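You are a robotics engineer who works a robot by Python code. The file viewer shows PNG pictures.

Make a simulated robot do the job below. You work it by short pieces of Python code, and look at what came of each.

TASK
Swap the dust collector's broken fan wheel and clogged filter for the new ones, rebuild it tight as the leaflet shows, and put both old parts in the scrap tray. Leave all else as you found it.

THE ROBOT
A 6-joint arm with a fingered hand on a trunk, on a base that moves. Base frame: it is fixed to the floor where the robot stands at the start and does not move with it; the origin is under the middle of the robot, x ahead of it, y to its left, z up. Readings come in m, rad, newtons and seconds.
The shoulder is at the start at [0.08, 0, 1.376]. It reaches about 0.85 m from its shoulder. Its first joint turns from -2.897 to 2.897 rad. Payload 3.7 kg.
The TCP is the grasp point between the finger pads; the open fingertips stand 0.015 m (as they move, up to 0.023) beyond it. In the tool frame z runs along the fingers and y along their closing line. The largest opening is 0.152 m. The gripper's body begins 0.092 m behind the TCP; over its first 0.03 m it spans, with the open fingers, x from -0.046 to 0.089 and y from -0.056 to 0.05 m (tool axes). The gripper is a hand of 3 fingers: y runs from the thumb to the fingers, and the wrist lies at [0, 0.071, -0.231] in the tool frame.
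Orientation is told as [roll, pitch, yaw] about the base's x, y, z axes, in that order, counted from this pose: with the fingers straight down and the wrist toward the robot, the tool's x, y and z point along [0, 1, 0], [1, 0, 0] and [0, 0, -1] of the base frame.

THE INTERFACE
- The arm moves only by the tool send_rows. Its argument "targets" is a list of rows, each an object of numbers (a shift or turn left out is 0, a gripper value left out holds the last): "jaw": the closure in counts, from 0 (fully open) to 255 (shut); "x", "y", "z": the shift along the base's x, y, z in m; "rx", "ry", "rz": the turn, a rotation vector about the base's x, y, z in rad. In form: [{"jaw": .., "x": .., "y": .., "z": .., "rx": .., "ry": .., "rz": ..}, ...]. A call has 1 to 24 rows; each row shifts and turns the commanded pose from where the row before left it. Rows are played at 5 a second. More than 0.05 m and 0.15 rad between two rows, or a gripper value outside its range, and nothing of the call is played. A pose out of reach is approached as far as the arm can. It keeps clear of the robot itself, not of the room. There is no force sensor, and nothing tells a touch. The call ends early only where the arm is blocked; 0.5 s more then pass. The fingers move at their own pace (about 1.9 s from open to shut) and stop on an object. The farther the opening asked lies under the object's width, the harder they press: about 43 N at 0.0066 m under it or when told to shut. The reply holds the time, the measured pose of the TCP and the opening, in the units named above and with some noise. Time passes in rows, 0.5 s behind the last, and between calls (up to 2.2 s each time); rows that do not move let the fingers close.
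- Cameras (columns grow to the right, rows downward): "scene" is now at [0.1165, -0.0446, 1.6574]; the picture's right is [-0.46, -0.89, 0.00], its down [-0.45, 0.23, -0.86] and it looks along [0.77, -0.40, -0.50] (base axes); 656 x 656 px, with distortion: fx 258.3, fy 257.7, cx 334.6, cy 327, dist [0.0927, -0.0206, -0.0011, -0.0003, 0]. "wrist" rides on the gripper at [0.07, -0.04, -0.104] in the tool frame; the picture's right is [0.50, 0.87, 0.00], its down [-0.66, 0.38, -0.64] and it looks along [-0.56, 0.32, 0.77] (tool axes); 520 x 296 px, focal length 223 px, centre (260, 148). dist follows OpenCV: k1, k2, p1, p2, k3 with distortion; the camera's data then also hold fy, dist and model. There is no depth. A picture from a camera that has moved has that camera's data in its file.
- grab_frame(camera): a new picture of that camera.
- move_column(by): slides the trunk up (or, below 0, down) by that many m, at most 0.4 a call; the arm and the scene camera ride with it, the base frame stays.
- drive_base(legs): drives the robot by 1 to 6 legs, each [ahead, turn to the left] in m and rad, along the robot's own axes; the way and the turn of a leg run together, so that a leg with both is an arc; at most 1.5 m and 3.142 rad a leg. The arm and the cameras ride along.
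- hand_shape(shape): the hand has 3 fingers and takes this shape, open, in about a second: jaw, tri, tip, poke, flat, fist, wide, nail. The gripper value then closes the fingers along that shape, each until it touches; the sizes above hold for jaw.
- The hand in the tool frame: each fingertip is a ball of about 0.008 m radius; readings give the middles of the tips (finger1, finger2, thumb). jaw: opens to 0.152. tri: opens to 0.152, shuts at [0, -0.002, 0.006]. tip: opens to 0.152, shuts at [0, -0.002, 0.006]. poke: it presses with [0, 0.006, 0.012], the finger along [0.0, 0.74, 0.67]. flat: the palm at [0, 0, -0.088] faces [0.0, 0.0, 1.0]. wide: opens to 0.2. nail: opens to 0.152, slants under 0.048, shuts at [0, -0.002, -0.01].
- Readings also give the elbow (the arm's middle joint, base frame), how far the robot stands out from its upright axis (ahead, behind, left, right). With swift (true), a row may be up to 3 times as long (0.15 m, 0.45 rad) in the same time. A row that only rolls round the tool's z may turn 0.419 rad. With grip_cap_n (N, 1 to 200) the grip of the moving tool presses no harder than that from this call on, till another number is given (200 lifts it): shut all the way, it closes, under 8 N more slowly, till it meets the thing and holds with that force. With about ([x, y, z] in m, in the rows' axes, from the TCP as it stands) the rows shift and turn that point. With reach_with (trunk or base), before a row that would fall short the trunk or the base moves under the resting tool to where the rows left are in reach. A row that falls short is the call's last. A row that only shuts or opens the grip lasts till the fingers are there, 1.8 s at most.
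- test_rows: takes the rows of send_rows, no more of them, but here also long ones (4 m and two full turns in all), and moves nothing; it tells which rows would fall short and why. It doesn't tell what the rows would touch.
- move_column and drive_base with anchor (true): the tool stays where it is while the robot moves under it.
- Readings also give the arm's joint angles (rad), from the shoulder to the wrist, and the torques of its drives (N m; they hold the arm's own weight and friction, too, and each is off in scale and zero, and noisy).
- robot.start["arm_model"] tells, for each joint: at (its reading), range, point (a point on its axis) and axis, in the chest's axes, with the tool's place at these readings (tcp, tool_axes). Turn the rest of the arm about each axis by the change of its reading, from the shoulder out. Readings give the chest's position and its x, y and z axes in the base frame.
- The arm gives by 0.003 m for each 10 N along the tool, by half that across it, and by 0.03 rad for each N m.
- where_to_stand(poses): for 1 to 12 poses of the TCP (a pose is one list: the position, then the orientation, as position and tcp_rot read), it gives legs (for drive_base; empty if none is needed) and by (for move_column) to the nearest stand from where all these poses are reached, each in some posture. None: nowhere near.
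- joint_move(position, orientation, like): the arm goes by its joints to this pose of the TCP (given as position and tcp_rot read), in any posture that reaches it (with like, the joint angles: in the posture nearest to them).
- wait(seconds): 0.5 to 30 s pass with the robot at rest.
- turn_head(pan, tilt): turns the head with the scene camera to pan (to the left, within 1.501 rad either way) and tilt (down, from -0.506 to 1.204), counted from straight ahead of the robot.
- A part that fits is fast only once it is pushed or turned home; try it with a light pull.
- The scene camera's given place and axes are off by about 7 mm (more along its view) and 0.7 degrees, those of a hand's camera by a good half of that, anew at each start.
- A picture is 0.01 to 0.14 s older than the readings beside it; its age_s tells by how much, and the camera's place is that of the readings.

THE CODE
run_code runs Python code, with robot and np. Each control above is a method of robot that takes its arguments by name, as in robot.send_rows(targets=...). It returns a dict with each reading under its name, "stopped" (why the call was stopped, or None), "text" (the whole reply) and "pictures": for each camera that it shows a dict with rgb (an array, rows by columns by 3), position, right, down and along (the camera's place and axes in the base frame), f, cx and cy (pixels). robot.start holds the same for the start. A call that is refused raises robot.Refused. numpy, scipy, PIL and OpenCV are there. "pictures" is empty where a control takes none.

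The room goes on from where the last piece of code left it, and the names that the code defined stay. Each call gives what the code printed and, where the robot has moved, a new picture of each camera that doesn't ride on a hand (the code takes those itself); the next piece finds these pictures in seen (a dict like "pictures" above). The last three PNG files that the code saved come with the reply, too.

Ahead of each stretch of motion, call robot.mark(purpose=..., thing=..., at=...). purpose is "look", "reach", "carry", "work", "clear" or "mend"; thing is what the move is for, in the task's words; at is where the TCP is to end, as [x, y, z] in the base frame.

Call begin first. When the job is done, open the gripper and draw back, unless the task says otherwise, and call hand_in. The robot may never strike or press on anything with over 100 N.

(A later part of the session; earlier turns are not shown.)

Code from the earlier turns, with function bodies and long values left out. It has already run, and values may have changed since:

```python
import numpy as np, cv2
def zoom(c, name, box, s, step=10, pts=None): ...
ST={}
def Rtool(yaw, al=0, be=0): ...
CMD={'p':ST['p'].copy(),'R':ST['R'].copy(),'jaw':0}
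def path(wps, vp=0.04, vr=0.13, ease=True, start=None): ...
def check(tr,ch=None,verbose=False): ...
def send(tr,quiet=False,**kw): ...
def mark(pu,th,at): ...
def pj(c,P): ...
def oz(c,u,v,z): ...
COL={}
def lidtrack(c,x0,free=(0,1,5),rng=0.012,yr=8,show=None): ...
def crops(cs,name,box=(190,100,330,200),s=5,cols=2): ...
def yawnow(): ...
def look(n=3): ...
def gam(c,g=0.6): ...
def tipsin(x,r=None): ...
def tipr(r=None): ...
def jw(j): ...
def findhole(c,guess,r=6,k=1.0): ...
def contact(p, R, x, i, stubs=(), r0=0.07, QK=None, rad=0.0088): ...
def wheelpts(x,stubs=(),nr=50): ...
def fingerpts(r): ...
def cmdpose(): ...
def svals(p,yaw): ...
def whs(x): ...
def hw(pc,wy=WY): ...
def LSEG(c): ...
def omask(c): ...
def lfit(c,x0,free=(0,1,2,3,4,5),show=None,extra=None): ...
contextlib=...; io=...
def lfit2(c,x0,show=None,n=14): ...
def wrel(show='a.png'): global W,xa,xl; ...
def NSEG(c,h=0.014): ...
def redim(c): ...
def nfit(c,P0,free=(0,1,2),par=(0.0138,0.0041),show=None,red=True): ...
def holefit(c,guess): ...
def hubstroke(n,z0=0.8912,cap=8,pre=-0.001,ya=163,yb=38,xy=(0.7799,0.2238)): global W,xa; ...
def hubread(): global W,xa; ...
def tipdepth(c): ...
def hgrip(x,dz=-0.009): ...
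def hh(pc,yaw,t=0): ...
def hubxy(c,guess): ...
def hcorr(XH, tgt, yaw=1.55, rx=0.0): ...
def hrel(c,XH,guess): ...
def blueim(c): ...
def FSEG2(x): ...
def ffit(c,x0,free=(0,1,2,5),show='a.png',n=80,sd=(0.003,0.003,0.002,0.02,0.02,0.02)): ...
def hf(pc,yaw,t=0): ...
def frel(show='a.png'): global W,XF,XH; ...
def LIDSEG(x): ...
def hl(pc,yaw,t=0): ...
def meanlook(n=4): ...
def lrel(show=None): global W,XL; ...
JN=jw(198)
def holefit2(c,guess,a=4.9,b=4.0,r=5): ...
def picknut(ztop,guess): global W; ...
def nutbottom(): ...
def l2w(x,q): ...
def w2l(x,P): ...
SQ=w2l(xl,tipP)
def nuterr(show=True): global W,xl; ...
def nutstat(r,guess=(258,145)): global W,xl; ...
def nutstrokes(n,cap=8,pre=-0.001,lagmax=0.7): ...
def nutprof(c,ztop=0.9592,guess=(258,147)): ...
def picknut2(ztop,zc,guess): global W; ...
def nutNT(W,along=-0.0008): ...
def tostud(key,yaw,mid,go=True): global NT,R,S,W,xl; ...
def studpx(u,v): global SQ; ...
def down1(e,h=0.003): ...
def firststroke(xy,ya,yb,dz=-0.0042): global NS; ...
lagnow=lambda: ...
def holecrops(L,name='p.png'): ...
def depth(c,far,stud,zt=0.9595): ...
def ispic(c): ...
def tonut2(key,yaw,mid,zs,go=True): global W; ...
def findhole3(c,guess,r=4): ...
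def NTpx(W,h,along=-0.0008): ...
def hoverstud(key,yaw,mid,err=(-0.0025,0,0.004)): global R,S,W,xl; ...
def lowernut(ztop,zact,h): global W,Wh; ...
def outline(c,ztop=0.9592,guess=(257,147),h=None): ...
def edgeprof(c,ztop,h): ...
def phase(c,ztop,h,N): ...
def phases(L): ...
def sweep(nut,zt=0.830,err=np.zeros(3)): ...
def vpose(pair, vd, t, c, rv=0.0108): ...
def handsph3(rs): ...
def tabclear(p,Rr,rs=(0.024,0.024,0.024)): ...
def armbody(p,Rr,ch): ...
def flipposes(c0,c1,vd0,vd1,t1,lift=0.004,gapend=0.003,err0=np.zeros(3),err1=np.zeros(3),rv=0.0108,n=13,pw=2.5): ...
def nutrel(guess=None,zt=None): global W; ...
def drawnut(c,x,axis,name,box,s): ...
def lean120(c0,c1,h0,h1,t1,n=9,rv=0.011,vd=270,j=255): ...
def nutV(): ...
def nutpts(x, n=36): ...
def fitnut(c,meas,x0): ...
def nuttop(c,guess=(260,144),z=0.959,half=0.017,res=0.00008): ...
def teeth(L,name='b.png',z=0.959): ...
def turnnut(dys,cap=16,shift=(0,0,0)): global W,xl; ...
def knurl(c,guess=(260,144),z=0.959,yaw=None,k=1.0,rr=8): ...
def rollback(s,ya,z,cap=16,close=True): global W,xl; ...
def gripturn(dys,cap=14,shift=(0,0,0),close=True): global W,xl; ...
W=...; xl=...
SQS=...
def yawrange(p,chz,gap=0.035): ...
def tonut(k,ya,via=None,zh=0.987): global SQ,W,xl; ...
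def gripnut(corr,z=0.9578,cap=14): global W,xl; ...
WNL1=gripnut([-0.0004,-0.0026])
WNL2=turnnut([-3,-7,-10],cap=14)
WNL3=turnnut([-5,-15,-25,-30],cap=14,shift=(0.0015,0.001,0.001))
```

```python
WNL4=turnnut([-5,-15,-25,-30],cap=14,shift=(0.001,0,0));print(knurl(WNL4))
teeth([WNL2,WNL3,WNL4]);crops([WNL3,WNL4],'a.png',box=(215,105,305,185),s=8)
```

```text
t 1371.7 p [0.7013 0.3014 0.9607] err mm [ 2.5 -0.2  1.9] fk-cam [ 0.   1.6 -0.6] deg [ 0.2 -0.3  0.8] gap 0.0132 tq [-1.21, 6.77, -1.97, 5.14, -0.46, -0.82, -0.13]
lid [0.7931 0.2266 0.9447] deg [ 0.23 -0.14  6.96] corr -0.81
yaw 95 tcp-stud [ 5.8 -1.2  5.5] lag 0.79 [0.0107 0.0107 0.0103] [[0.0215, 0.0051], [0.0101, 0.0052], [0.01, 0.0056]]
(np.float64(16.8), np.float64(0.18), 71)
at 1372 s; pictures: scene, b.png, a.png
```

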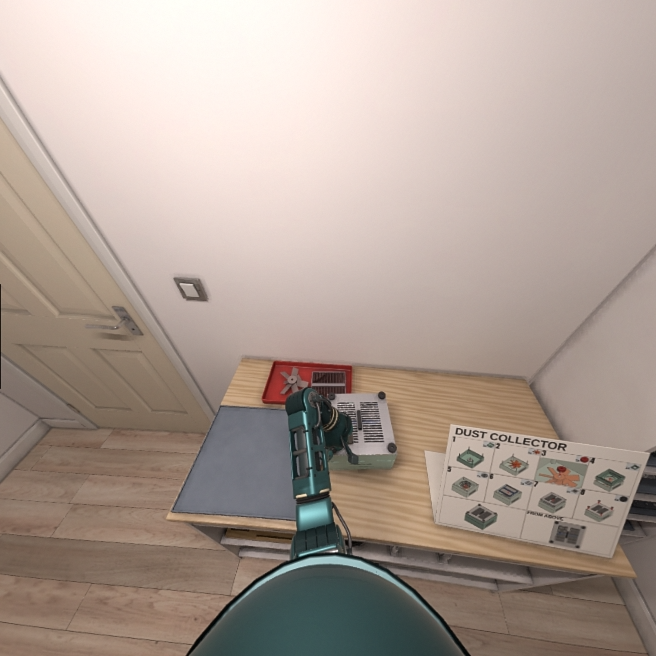

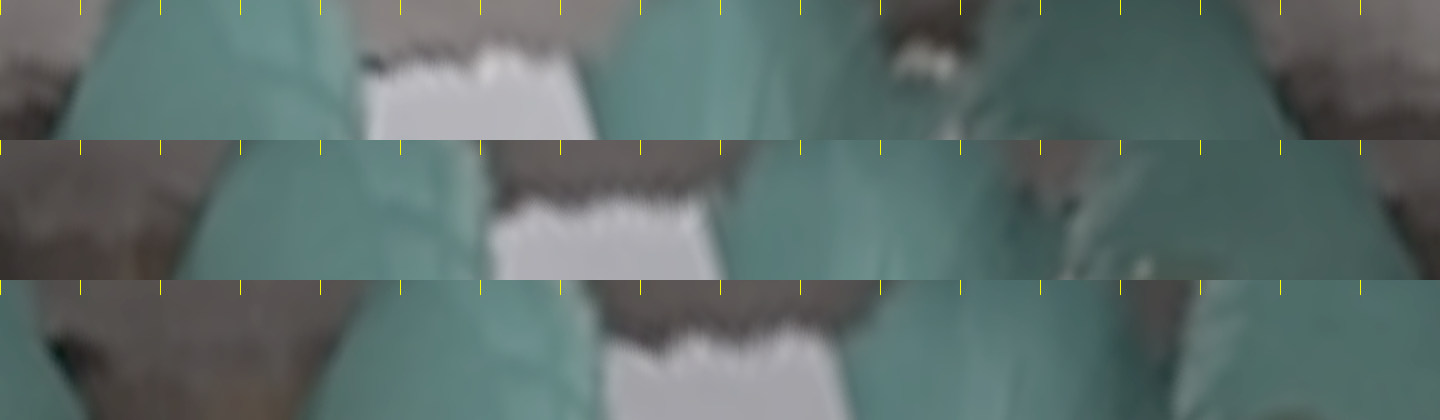

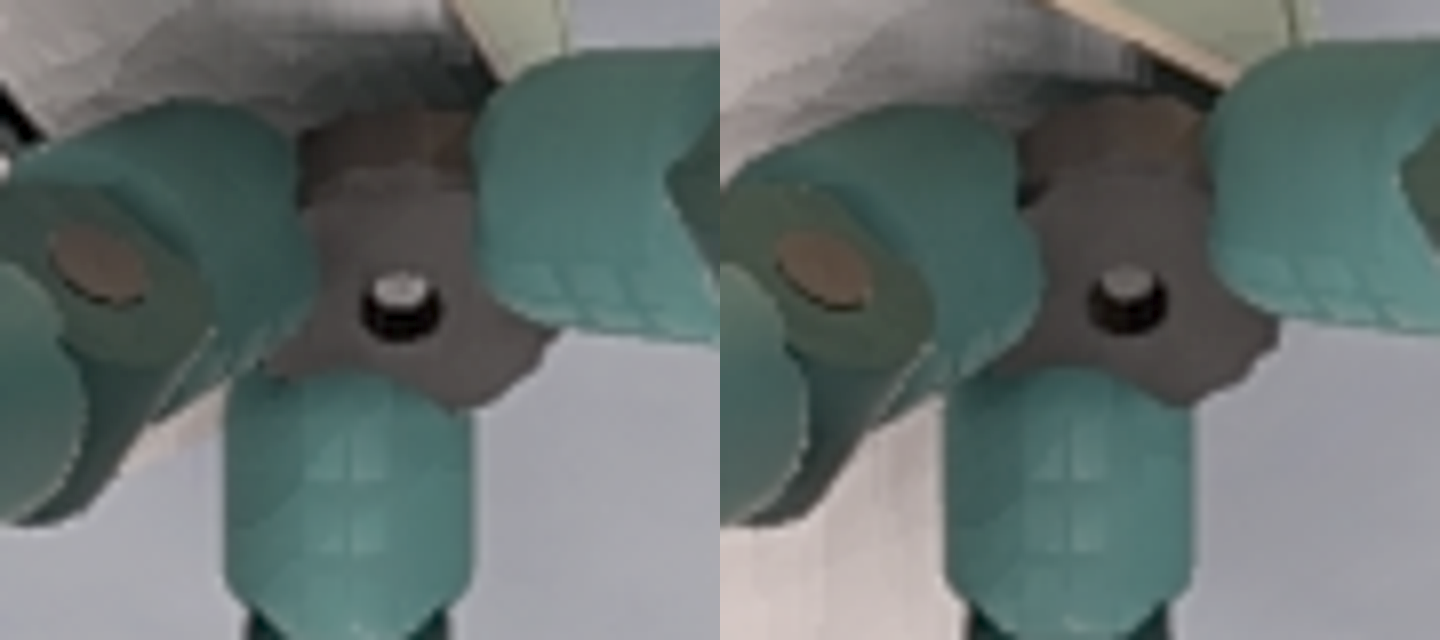

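```python
s=l2w(xl,SQ)[:2];print(s,CMD['p'])
WNL5=rollback(s+[-0.0005,0],135,0.9585,close=False)
WNL6=gripturn([-3,-7,-10,-12],cap=16,shift=np.r_[-(ST['pm']-l2w(xl,SQ))[:2]*0.7,0])
teeth([WNL4,WNL5,WNL6]);crops([WNL5,WNL6],'a.png',box=(215,105,305,185),s=8)
```

```text
[0.69558335 0.30268533] [0.69889513 0.30167599 0.9588    ]
t 1373.3 p [0.6951 0.3039 0.9612] err mm [-0.   1.2  2.7] fk-cam [-0.4  0.9  0.3] deg [-0.1 -0.2 -0.1] gap 0.0354 tq [-1.28, 6.76, -1.8, 6.19, -0.63, 0.53, 0.01]
lid [0.7921 0.2286 0.9447] deg [ 0.23 -0.14  7.11] corr -0.90
yaw 135 tcp-stud [ 0.7 -0.5  6.1] lag -0.07 [0.0107 0.011  0.0107] [[0.0261, 0.0058], [0.0248, 0.0053], [0.026, 0.0059]] knurl (np.float64(14.0), np.float64(0.14), 274)
t 1375.5 p [0.6938 0.3051 0.9612] err mm [-0.8  2.1  2.7] fk-cam [-2.4  0.9 -0.2] deg [-0.3 -0.2  0.5] gap 0.0205 tq [-0.79, 6.98, -1.63, 5.99, -1.34, 0.13, 0.1]
lid [0.7926 0.2276 0.9447] deg [ 0.23 -0.14  7.09] corr -0.86
yaw 123 tcp-stud [-1.   1.6  5.9] lag 0.49 [0.0115 0.0116 0.0114] [[0.0152, 0.0048], [0.0135, 0.0046], [0.017, 0.0051]] knurl (np.float64(13.0), np.float64(0.14), 109)
at 1376 s; pictures: scene, b.png, a.png
```

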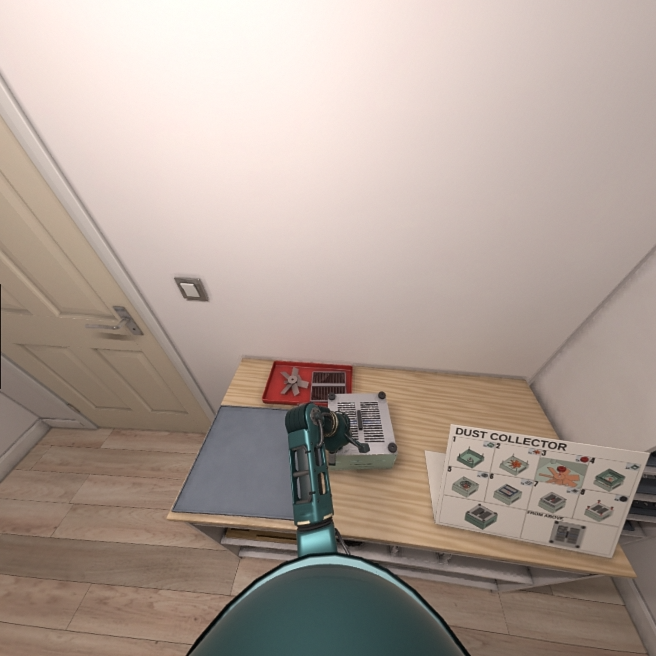

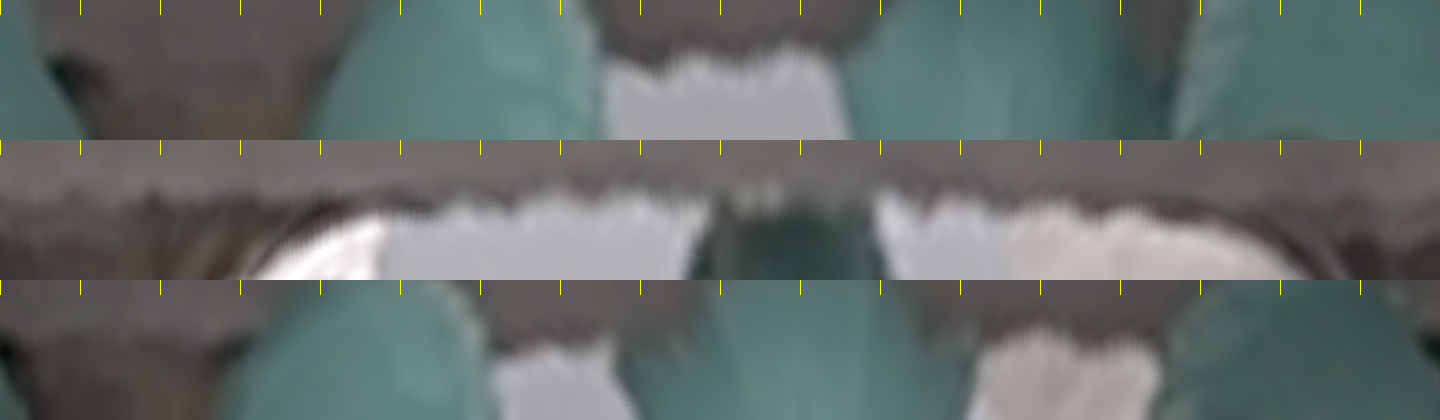

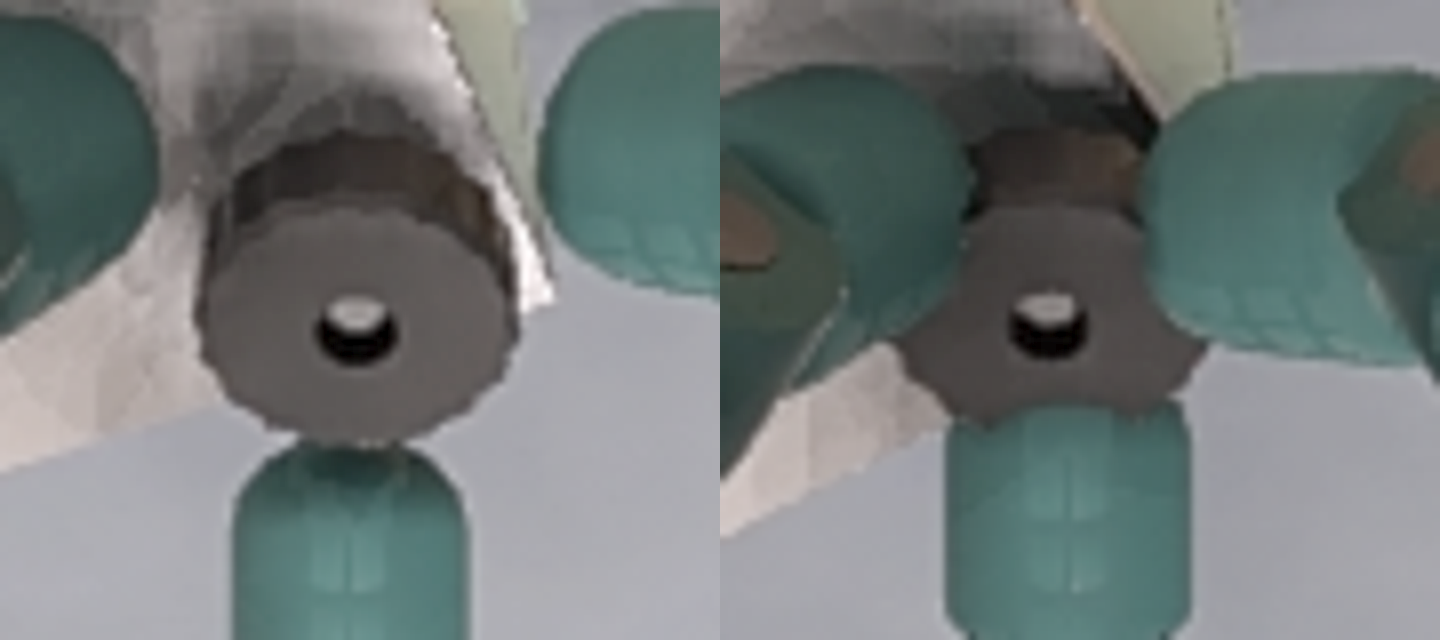

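```python
COL['c']=xl[:2].copy();COL['yaw']=xl[5]
WFL0=tonut('FL',170)
```

```text
rows 12 bad [] d 0.419..0.538 maxdq 0.13 {'armleaf': (0.291, 10), 'handleaf': (0.197, 4), 'wall': (0.166, 11), 'table': (0.109, 0), 'col': (-0.002, 0), 'armcol': (0.178, 11), 'tN': (0.098, 11), 'tF': (0.197, 11), 'tR': (0.112, 11), 'tL': (0.251, 11), 'mat': (0.104, 0)}
t 1379.1 p [0.8673 0.3238 0.9745] err mm [ 0.4 -0.   2.5] fk-cam [0.7 0.8 0.4] deg [ 0.2 -0.  -0.1] gap 0.0338 tq [-1.72, 13.34, -1.74, 6.49, -0.37, 0.68, 0.07]
lid [0.7903 0.2279 0.9453] deg [ 0.23 -0.14  6.89] corr -0.89
stud [0.8649 0.3239 0.9562] hole [0.8647 0.3253 0.9593] tcp-stud [ 2.4 -0.1 18.3] knurl (np.float64(6.2), np.float64(0.19), 301)
at 1379 s; pictures: scene, a.png
```

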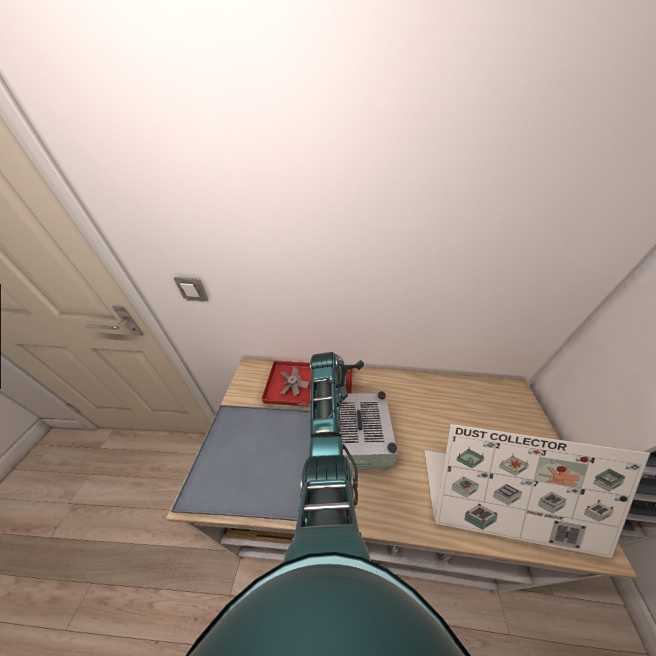

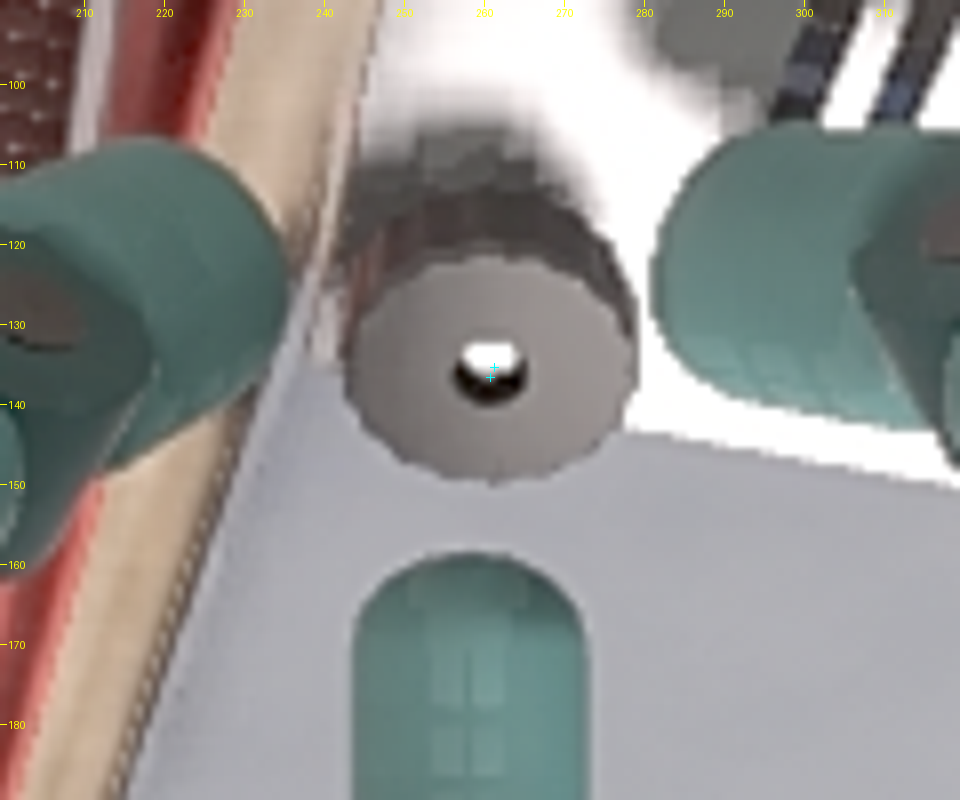

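```python
def gripnut(corr,dys=(),z=0.9585,cap=14):
    global W,xl
    pc=np.r_[CMD['p'][:2]+corr,z];R=CMD['R'].copy();y0=yawnow()
    tr=path([(pc,R,JN)],vp=0.008)+[(pc,R,JN),(pc,R,255)]+[(pc,Rtool(y0+d),255) for d in dys]
    with contextlib.redirect_stdout(io.StringIO()): bad=check(tr)
    if bad: print('bad',bad);return
    r=send(tr,grip_cap_n=cap);W=look(4);xl=lidtrack(W,xl,free=(0,1,2,5),rng=0.002,yr=1.5);print('yaw',round(yawnow()),'tcp-stud',np.round((ST['pm']-l2w(xl,SQ))*1e3,1),'lag %.2f'%lagnow(),np.round(tipsin(xl)[:,2],4),tipr(),'knurl',knurl(W))
    return W
mark('work','far-left nut',np.r_[0.865,0.324,0.959])
WFL1=gripnut([-0.0025,0.0],dys=(-3,-7,-10,-12),z=0.9588)
teeth([WFL0,WFL1]);crops([WFL0,WFL1],'a.png',box=(215,105,305,185),s=8)
```

```text
t 1381.7 p [0.8636 0.3255 0.9615] err mm [-0.8  1.6  2.7] fk-cam [ 0.4 -1.1  0.2] deg [-0.  -0.2  0.4] gap 0.0145 tq [-0.95, 14.3, -1.56, 6.83, -0.79, 1.07, 0.13]
lid [0.791 0.228 0.945] deg [ 0.23 -0.14  6.58] corr -0.91
yaw 158 tcp-stud [-2.6  1.9  5.6] lag 0.40 [0.0106 0.0119 0.0098] [[0.0119, 0.0054], [0.0127, 0.004], [0.0167, 0.0062]] knurl (np.float64(6.1), np.float64(0.16), 95)
at 1382 s; pictures: scene, b.png, a.png
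```

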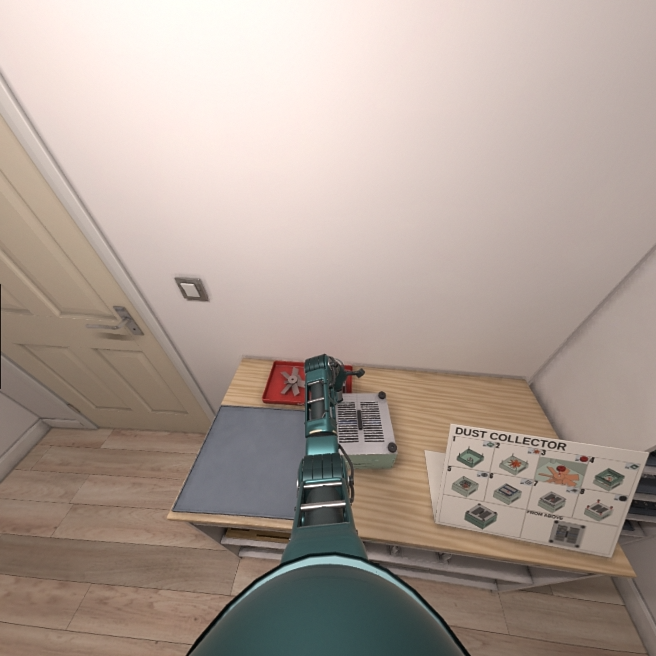

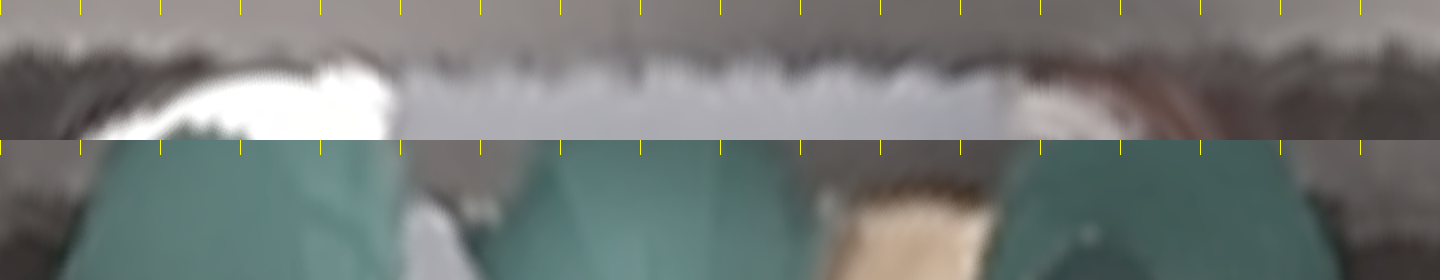

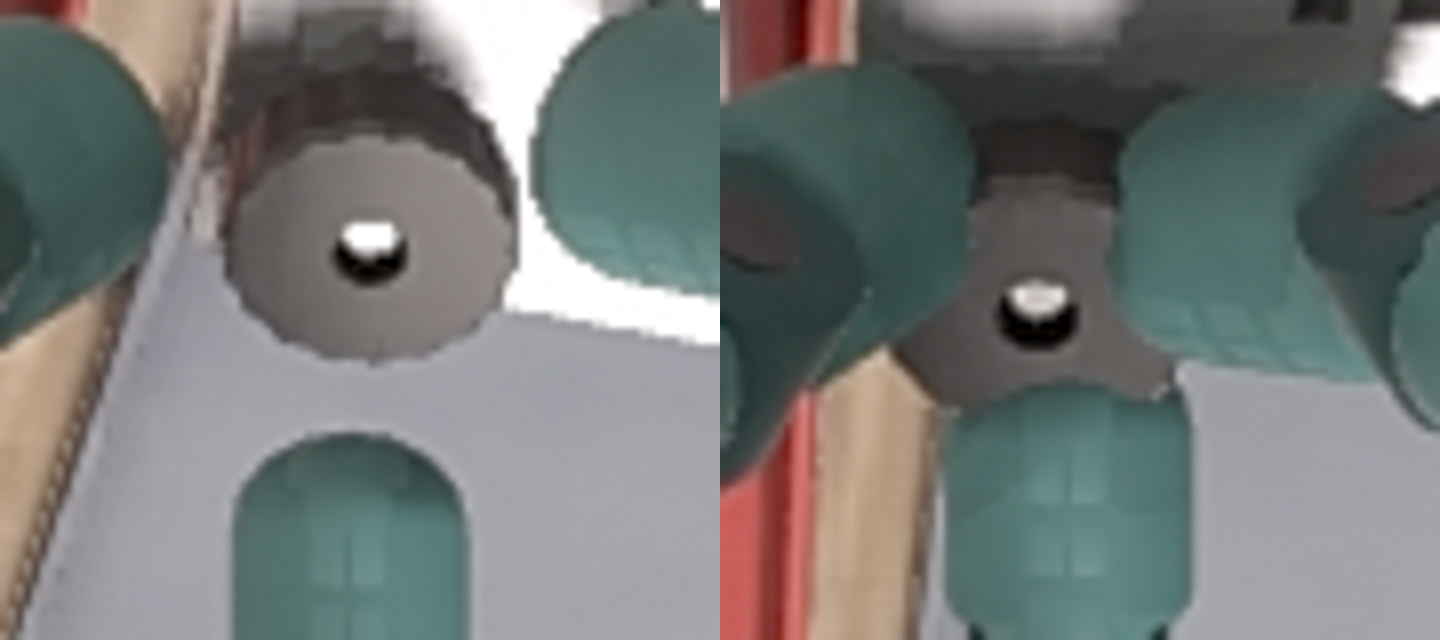

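```python
WFL2=turnnut([-3,-7,-10],cap=14);print(knurl(WFL2))
teeth([WFL0,WFL1,WFL2]);crops([WFL1,WFL2],'a.png',box=(215,105,305,185),s=8)
```

```text
t 1382.7 p [0.8656 0.3259 0.9622] err mm [0.9 1.6 3.4] fk-cam [ 0.3 -0.  -0.2] deg [-0.  -0.   0.8] gap 0.0146 tq [0.34, 12.34, -1.72, 4.85, -0.94, 0.79, 0.61]
lid [0.7915 0.2287 0.9453] deg [ 0.23 -0.14  5.54] corr -0.91
yaw 148 tcp-stud [-2.7  3.   6. ] lag 0.79 [0.011  0.012  0.0093] [[0.0119, 0.0054], [0.0115, 0.0043], [0.0176, 0.0071]]
(np.float64(1.8), np.float64(0.17), 93)
at 1383 s; pictures: scene, b.png, a.png
```

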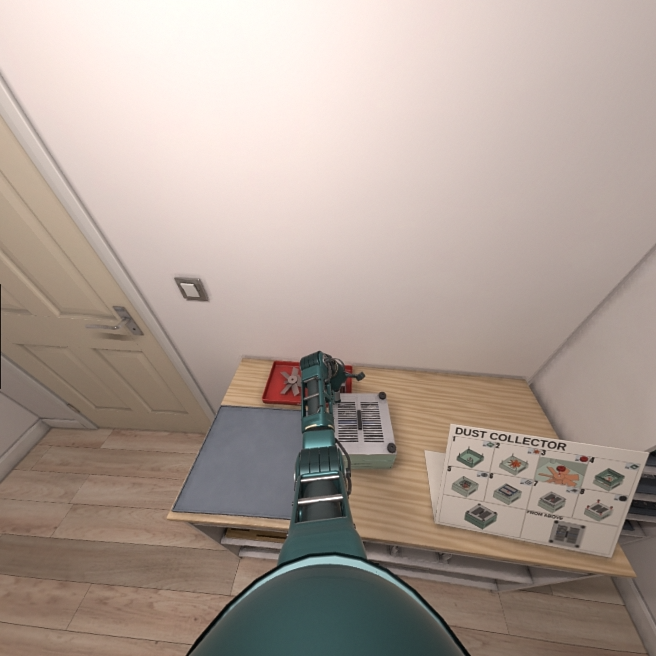

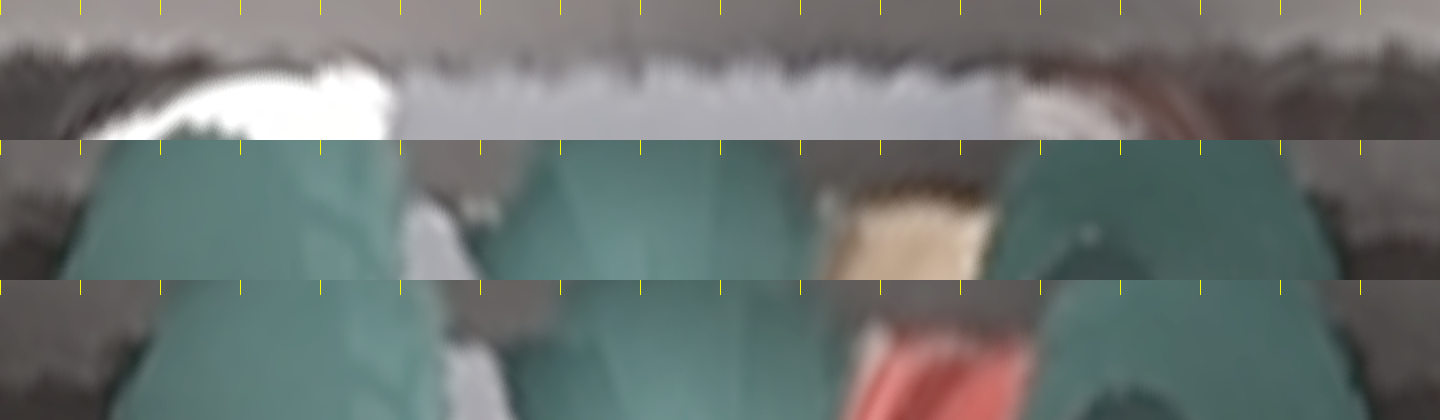

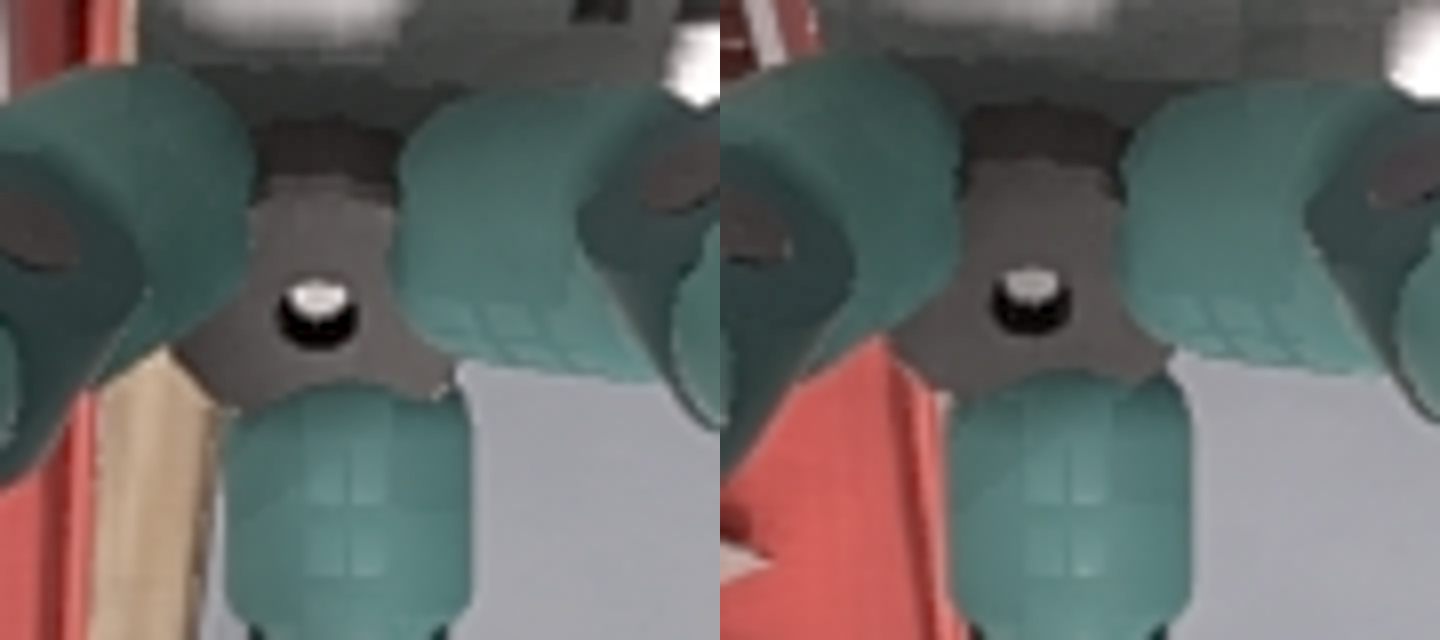

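```python
WFL3=turnnut([-2.5,-5.5,-8],cap=15);print(knurl(WFL3))
teeth([WFL1,WFL2,WFL3]);crops([WFL2,WFL3],'a.png',box=(215,105,305,185),s=8)
```

```text
t 1383.7 p [0.8653 0.3303 0.9631] err mm [0.2 5.6 4.3] fk-cam [-0.9 -1.8 -0.4] deg [-0.  -0.2  0.4] gap 0.0151 tq [2.85, 10.24, -1.53, 4.19, -2.46, 0.04, -0.36]
lid [0.7911 0.2275 0.9451] deg [ 0.23 -0.14  3.68] corr -0.90
yaw 140 tcp-stud [-5.6 11.1  7.1] lag 0.39 [0.0146 0.0181 0.0094] [[0.0079, 0.0028], [0.0035, -0.0007], [0.0226, 0.0081]]
(np.float64(13.9), np.float64(0.08), 38)
at 1384 s; pictures: scene, b.png, a.png
```

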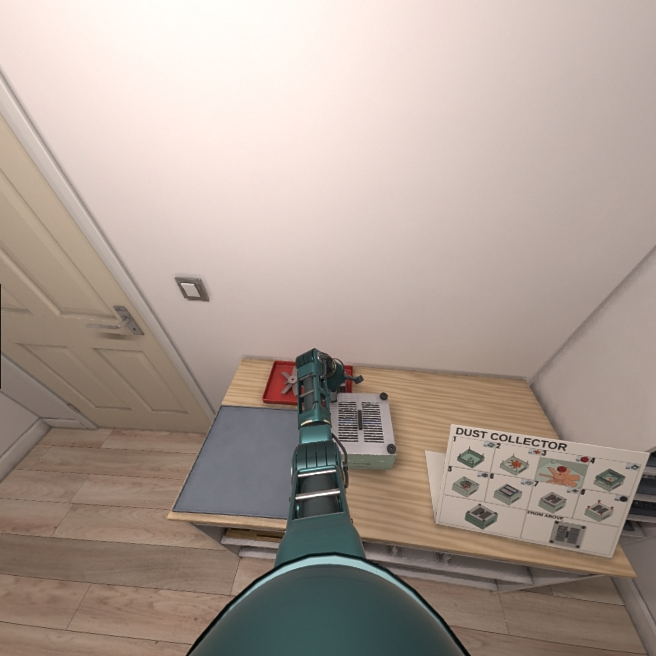

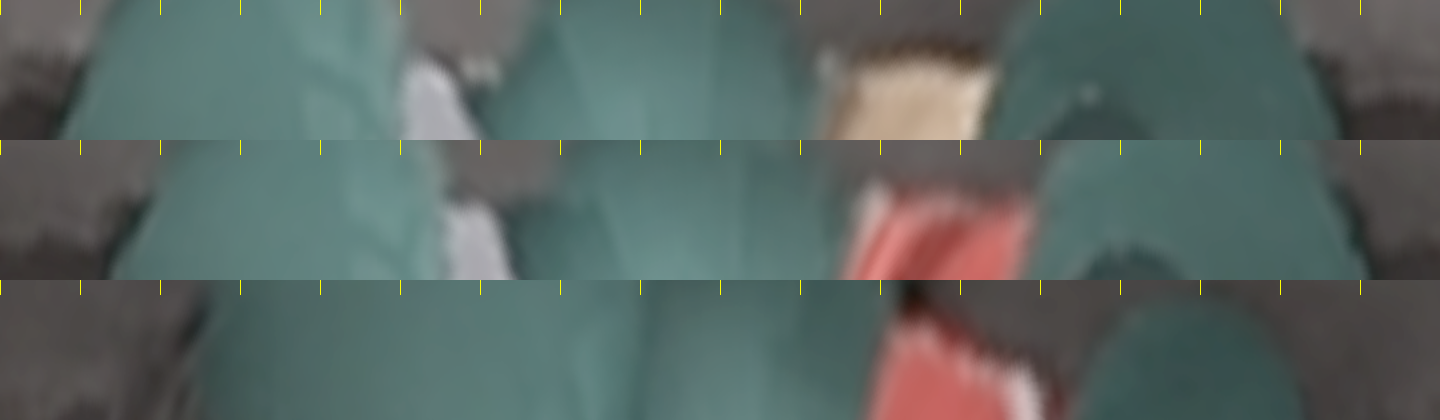

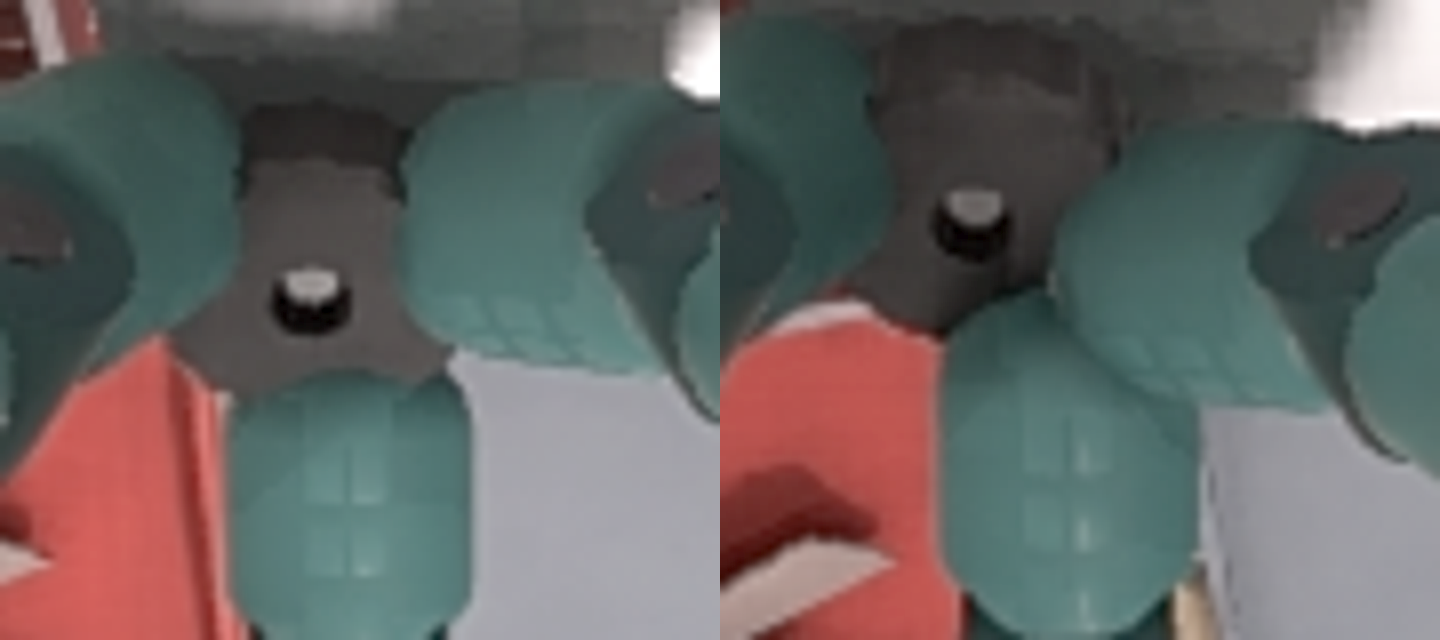

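```python
print(knurl(WFL3,(246.5,133),rr=3))
COL['c']=xl[:2].copy();COL['yaw']=xl[5]
def tonut(k,ya,via=None,zh=0.987):
    global SQ,W,xl
    s0=l2w(xl,SQ);s=l2w(xl,SQS[k]);p0=np.r_[s0[:2],CMD['p'][2]];y0=yawnow()
    tr=[((CMD['p']+p0)/2,CMD['R'].copy(),JN),(p0+[0,0,0.002],CMD['R'].copy(),JN)]
    wps=[(p0+[0,0,0.022],Rtool(y0+2),JN)]+(via or [])+[(np.r_[0.85*s[:2]+0.15*p0[:2],zh],Rtool(ya),JN),(np.r_[s[:2],0.972],Rtool(ya),JN)]
    tr+=path(wps,vp=[0.015]+[0.035]*(len(wps)-2)+[0.014],start=tr[-1])
    bad=check(tr)
    if bad: return
    mark('reach',{'NL':'near-left nut','FL':'far-left nut','FR':'far-right nut','NR':'near-right nut'}[k],np.r_[s[:2],0.958])
    send(tr);SQ=SQS[k];W=look(4);xl=lidtrack(W,xl,free=(0,1,2,5),rng=0.003,yr=1.5);s=l2w(xl,SQ)
    g=pj(W,[s+[0,0,0.0035]])[0];h=findhole(W,g,5,0.9);print('stud',np.round(s,4),'hole',np.round(oz(W,h[0],h[1],xl[2]+0.014),4),'tcp-stud',np.round((ST['pm']-s)*1e3,1),'knurl',knurl(W,g,k=0.9,rr=5))
    zoom(gam(W),'a.png',(200,90,320,190),8,10,pts=[g,h]);return W
WFR0=tonut('FR',156)
```

```text
(np.float64(19.6), np.float64(0.14), 46)
rows 11 bad [] d 0.545..0.566 maxdq 0.16 {'armleaf': (0.172, 10), 'handleaf': (0.134, 10), 'wall': (0.154, 9), 'table': (0.109, 0), 'col': (-0.002, 0), 'armcol': (0.182, 0), 'tN': (0.085, 0), 'tF': (0.195, 1), 'tR': (0.095, 0), 'tL': (0.243, 0), 'mat': (0.102, 0)}
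t 1386.3 p [0.8828 0.1466 0.9754] err mm [0.1 0.4 3.4] fk-cam [-2.7 -0.9  0.1] deg [ 0.2  0.1 -0.1] gap 0.0345 tq [-1.53, 13.59, -1.7, 7.29, -0.36, 0.71, 0.04]
lid [0.792  0.2278 0.9453] deg [ 0.23 -0.14  3.06] corr -0.81
stud [0.8827 0.1455 0.9556] hole [0.8827 0.1471 0.9593] tcp-stud [ 0.   1.  19.8] knurl (np.float64(1.3), np.float64(0.11), 236)
at 1386 s; pictures: scene, a.png
```

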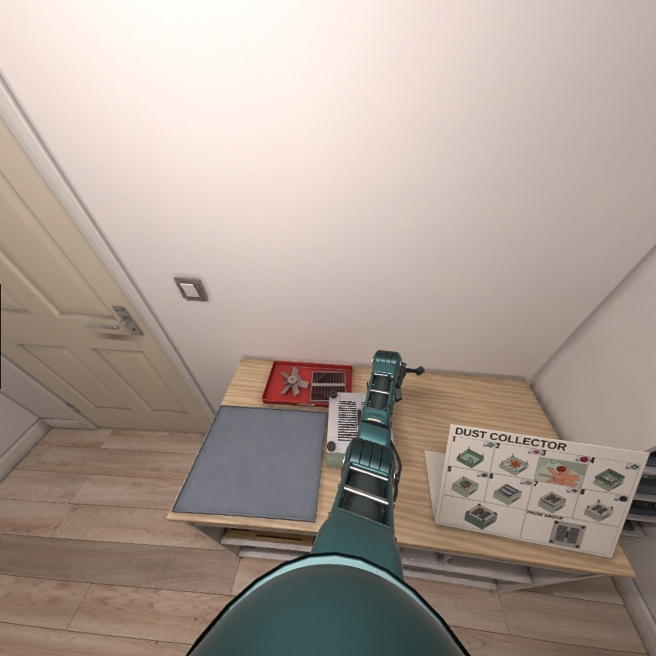

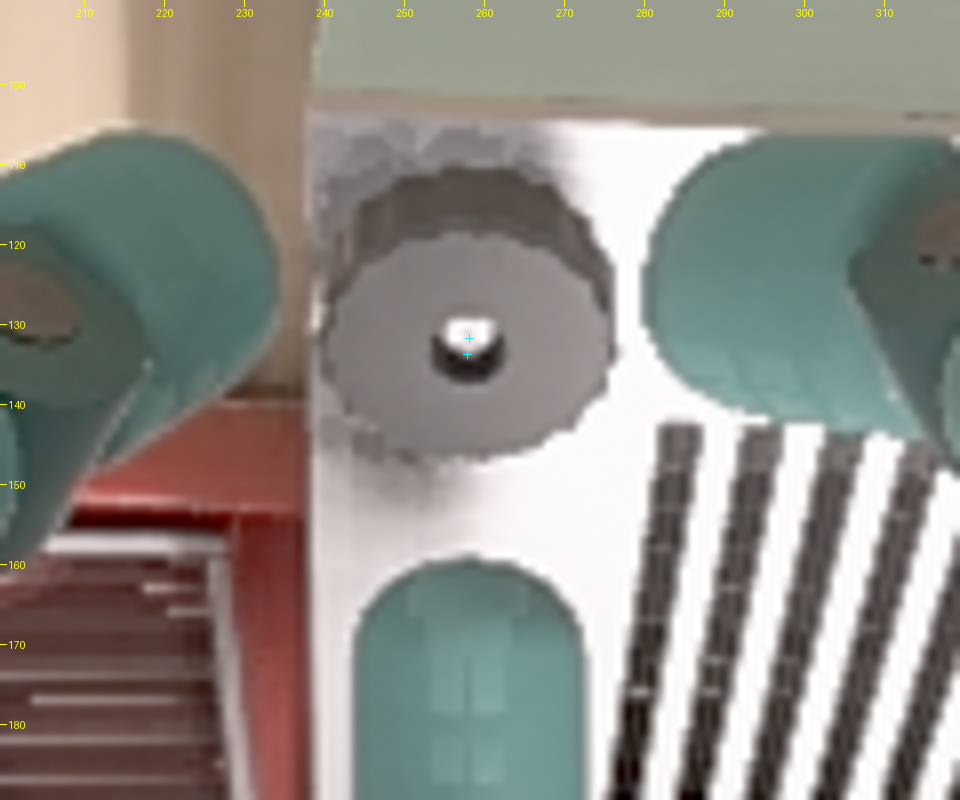

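```python
mark('work','far-right nut',np.r_[0.8827,0.146,0.959])
WFR1=gripnut([0.0,-0.0005],dys=(-3,-7,-10,-12),z=0.9584)
teeth([WFR0,WFR1]);crops([WFR0,WFR1],'a.png',box=(215,105,305,185),s=8)
```

```text
t 1389.3 p [0.8812 0.1479 0.9615] err mm [-1.5  2.2  3.1] fk-cam [-1.7 -1.1  0.5] deg [-0.2 -0.3  0.2] gap 0.013 tq [-0.12, 13.77, -1.58, 6.63, -0.82, 1.56, 0.22]
lid [0.7936 0.2273 0.9452] deg [ 0.23 -0.14  2.9 ] corr -0.89
yaw 144 tcp-stud [-2.9  3.1  6.1] lag 0.18 [0.012  0.0119 0.0094] [[0.0116, 0.0045], [0.0129, 0.0045], [0.017, 0.0072]] knurl (np.float64(17.9), np.float64(0.13), 82)
at 1389 s; pictures: scene, b.png, a.png
```

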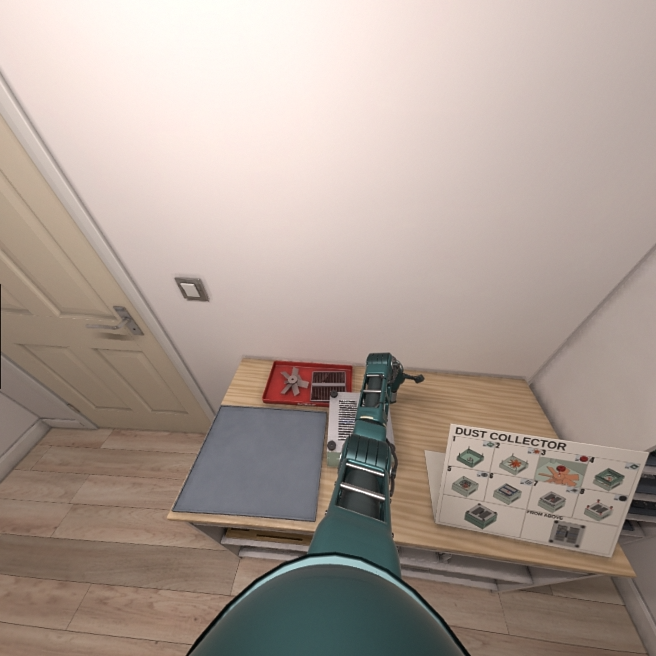

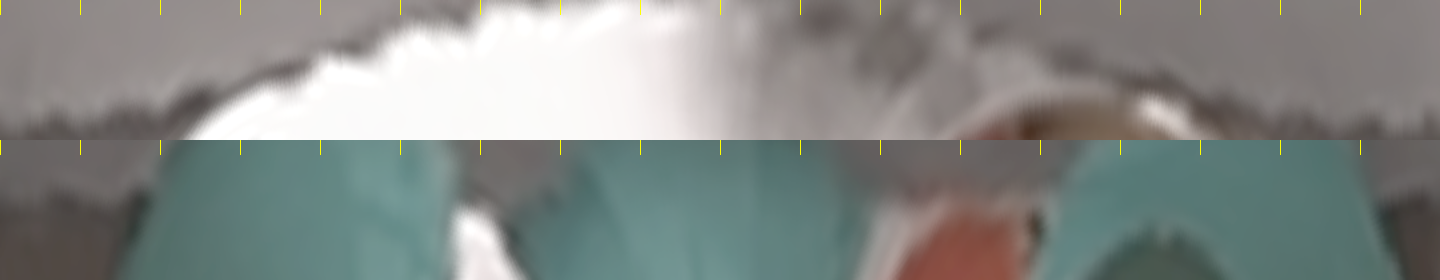

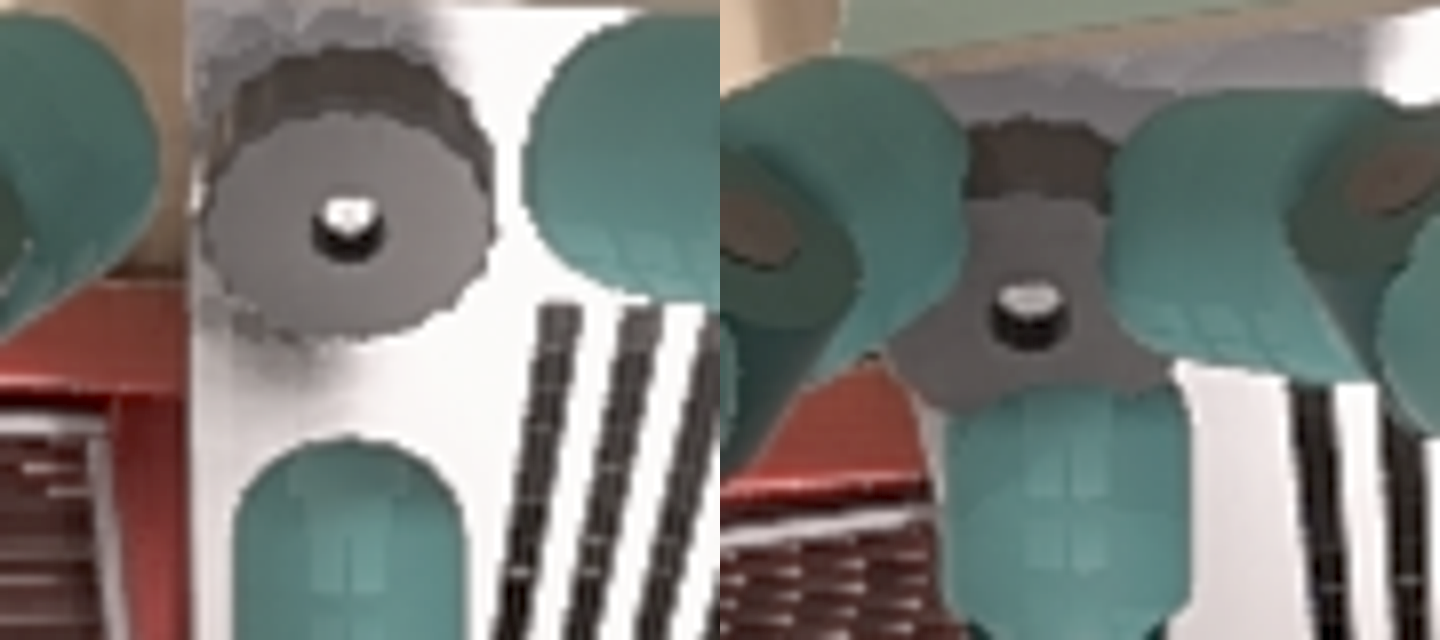

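```python
WFR2=turnnut([-3,-7,-10],cap=14);print(knurl(WFR2))
teeth([WFR1,WFR2]);crops([WFR1,WFR2],'a.png',box=(215,105,305,185),s=8)
```

```text
t 1390.2 p [0.8821 0.1473 0.9615] err mm [-1.1  1.2  3.1] fk-cam [-1.2 -0.5 -0.8] deg [-0.1 -0.4  0.3] gap 0.013 tq [0.08, 15.38, -1.5, 6.45, -1.06, 1.33, 0.12]
lid [0.7942 0.2265 0.9451] deg [ 0.23 -0.14  2.7 ] corr -0.87
yaw 134 tcp-stud [-2.3  3.7  6.1] lag 0.34 [0.0119 0.0119 0.0094] [[0.0116, 0.0045], [0.0129, 0.0045], [0.017, 0.0072]]
(np.float64(10.9), np.float64(0.17), 76)
at 1390 s; pictures: scene, b.png, a.png
```

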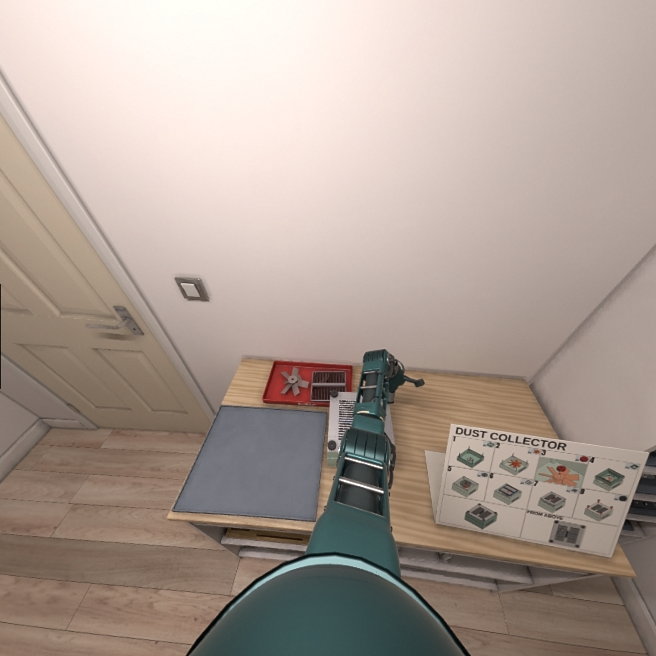

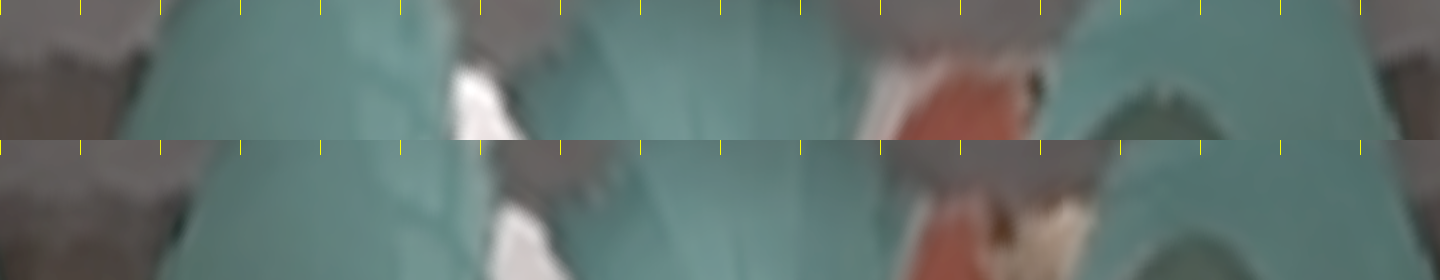

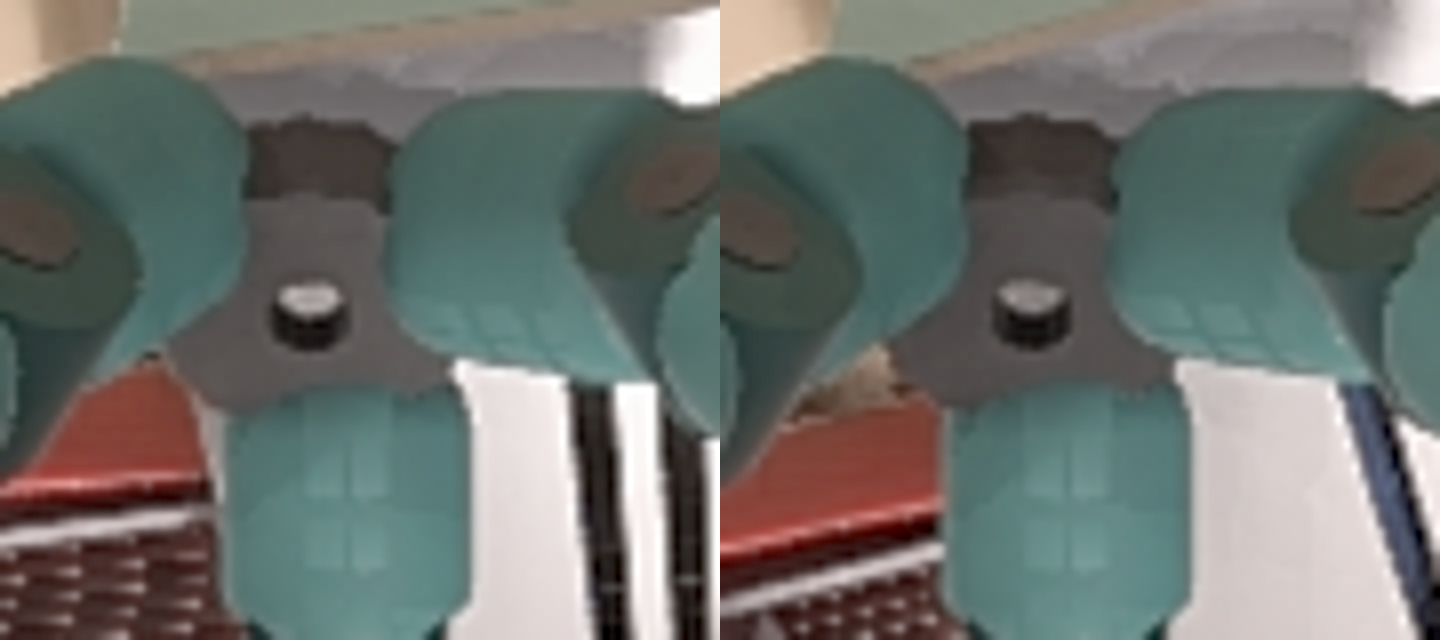

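```python
WFR3=turnnut([-4,-11,-18,-22],cap=14);print(knurl(WFR3))
teeth([WFR2,WFR3]);crops([WFR2,WFR3],'a.png',box=(215,105,305,185),s=8)
```

```text
t 1391.7 p [0.8851 0.1482 0.9623] err mm [0.3 1.5 3.9] fk-cam [-1.3 -0.4 -0.9] deg [-0.1 -0.1  0.4] gap 0.0135 tq [-0.26, 15.85, -1.46, 6.46, -0.73, 0.79, 0.28]
lid [0.7959 0.2268 0.9452] deg [ 0.23 -0.14  2.25] corr -0.82
yaw 112 tcp-stud [-0.3  5.   6.9] lag 0.35 [0.0122 0.0134 0.0101] [[0.0134, 0.0051], [0.01, 0.0038], [0.017, 0.0072]]
(np.float64(4.7), np.float64(0.19), 65)
at 1392 s; pictures: scene, b.png, a.png
```

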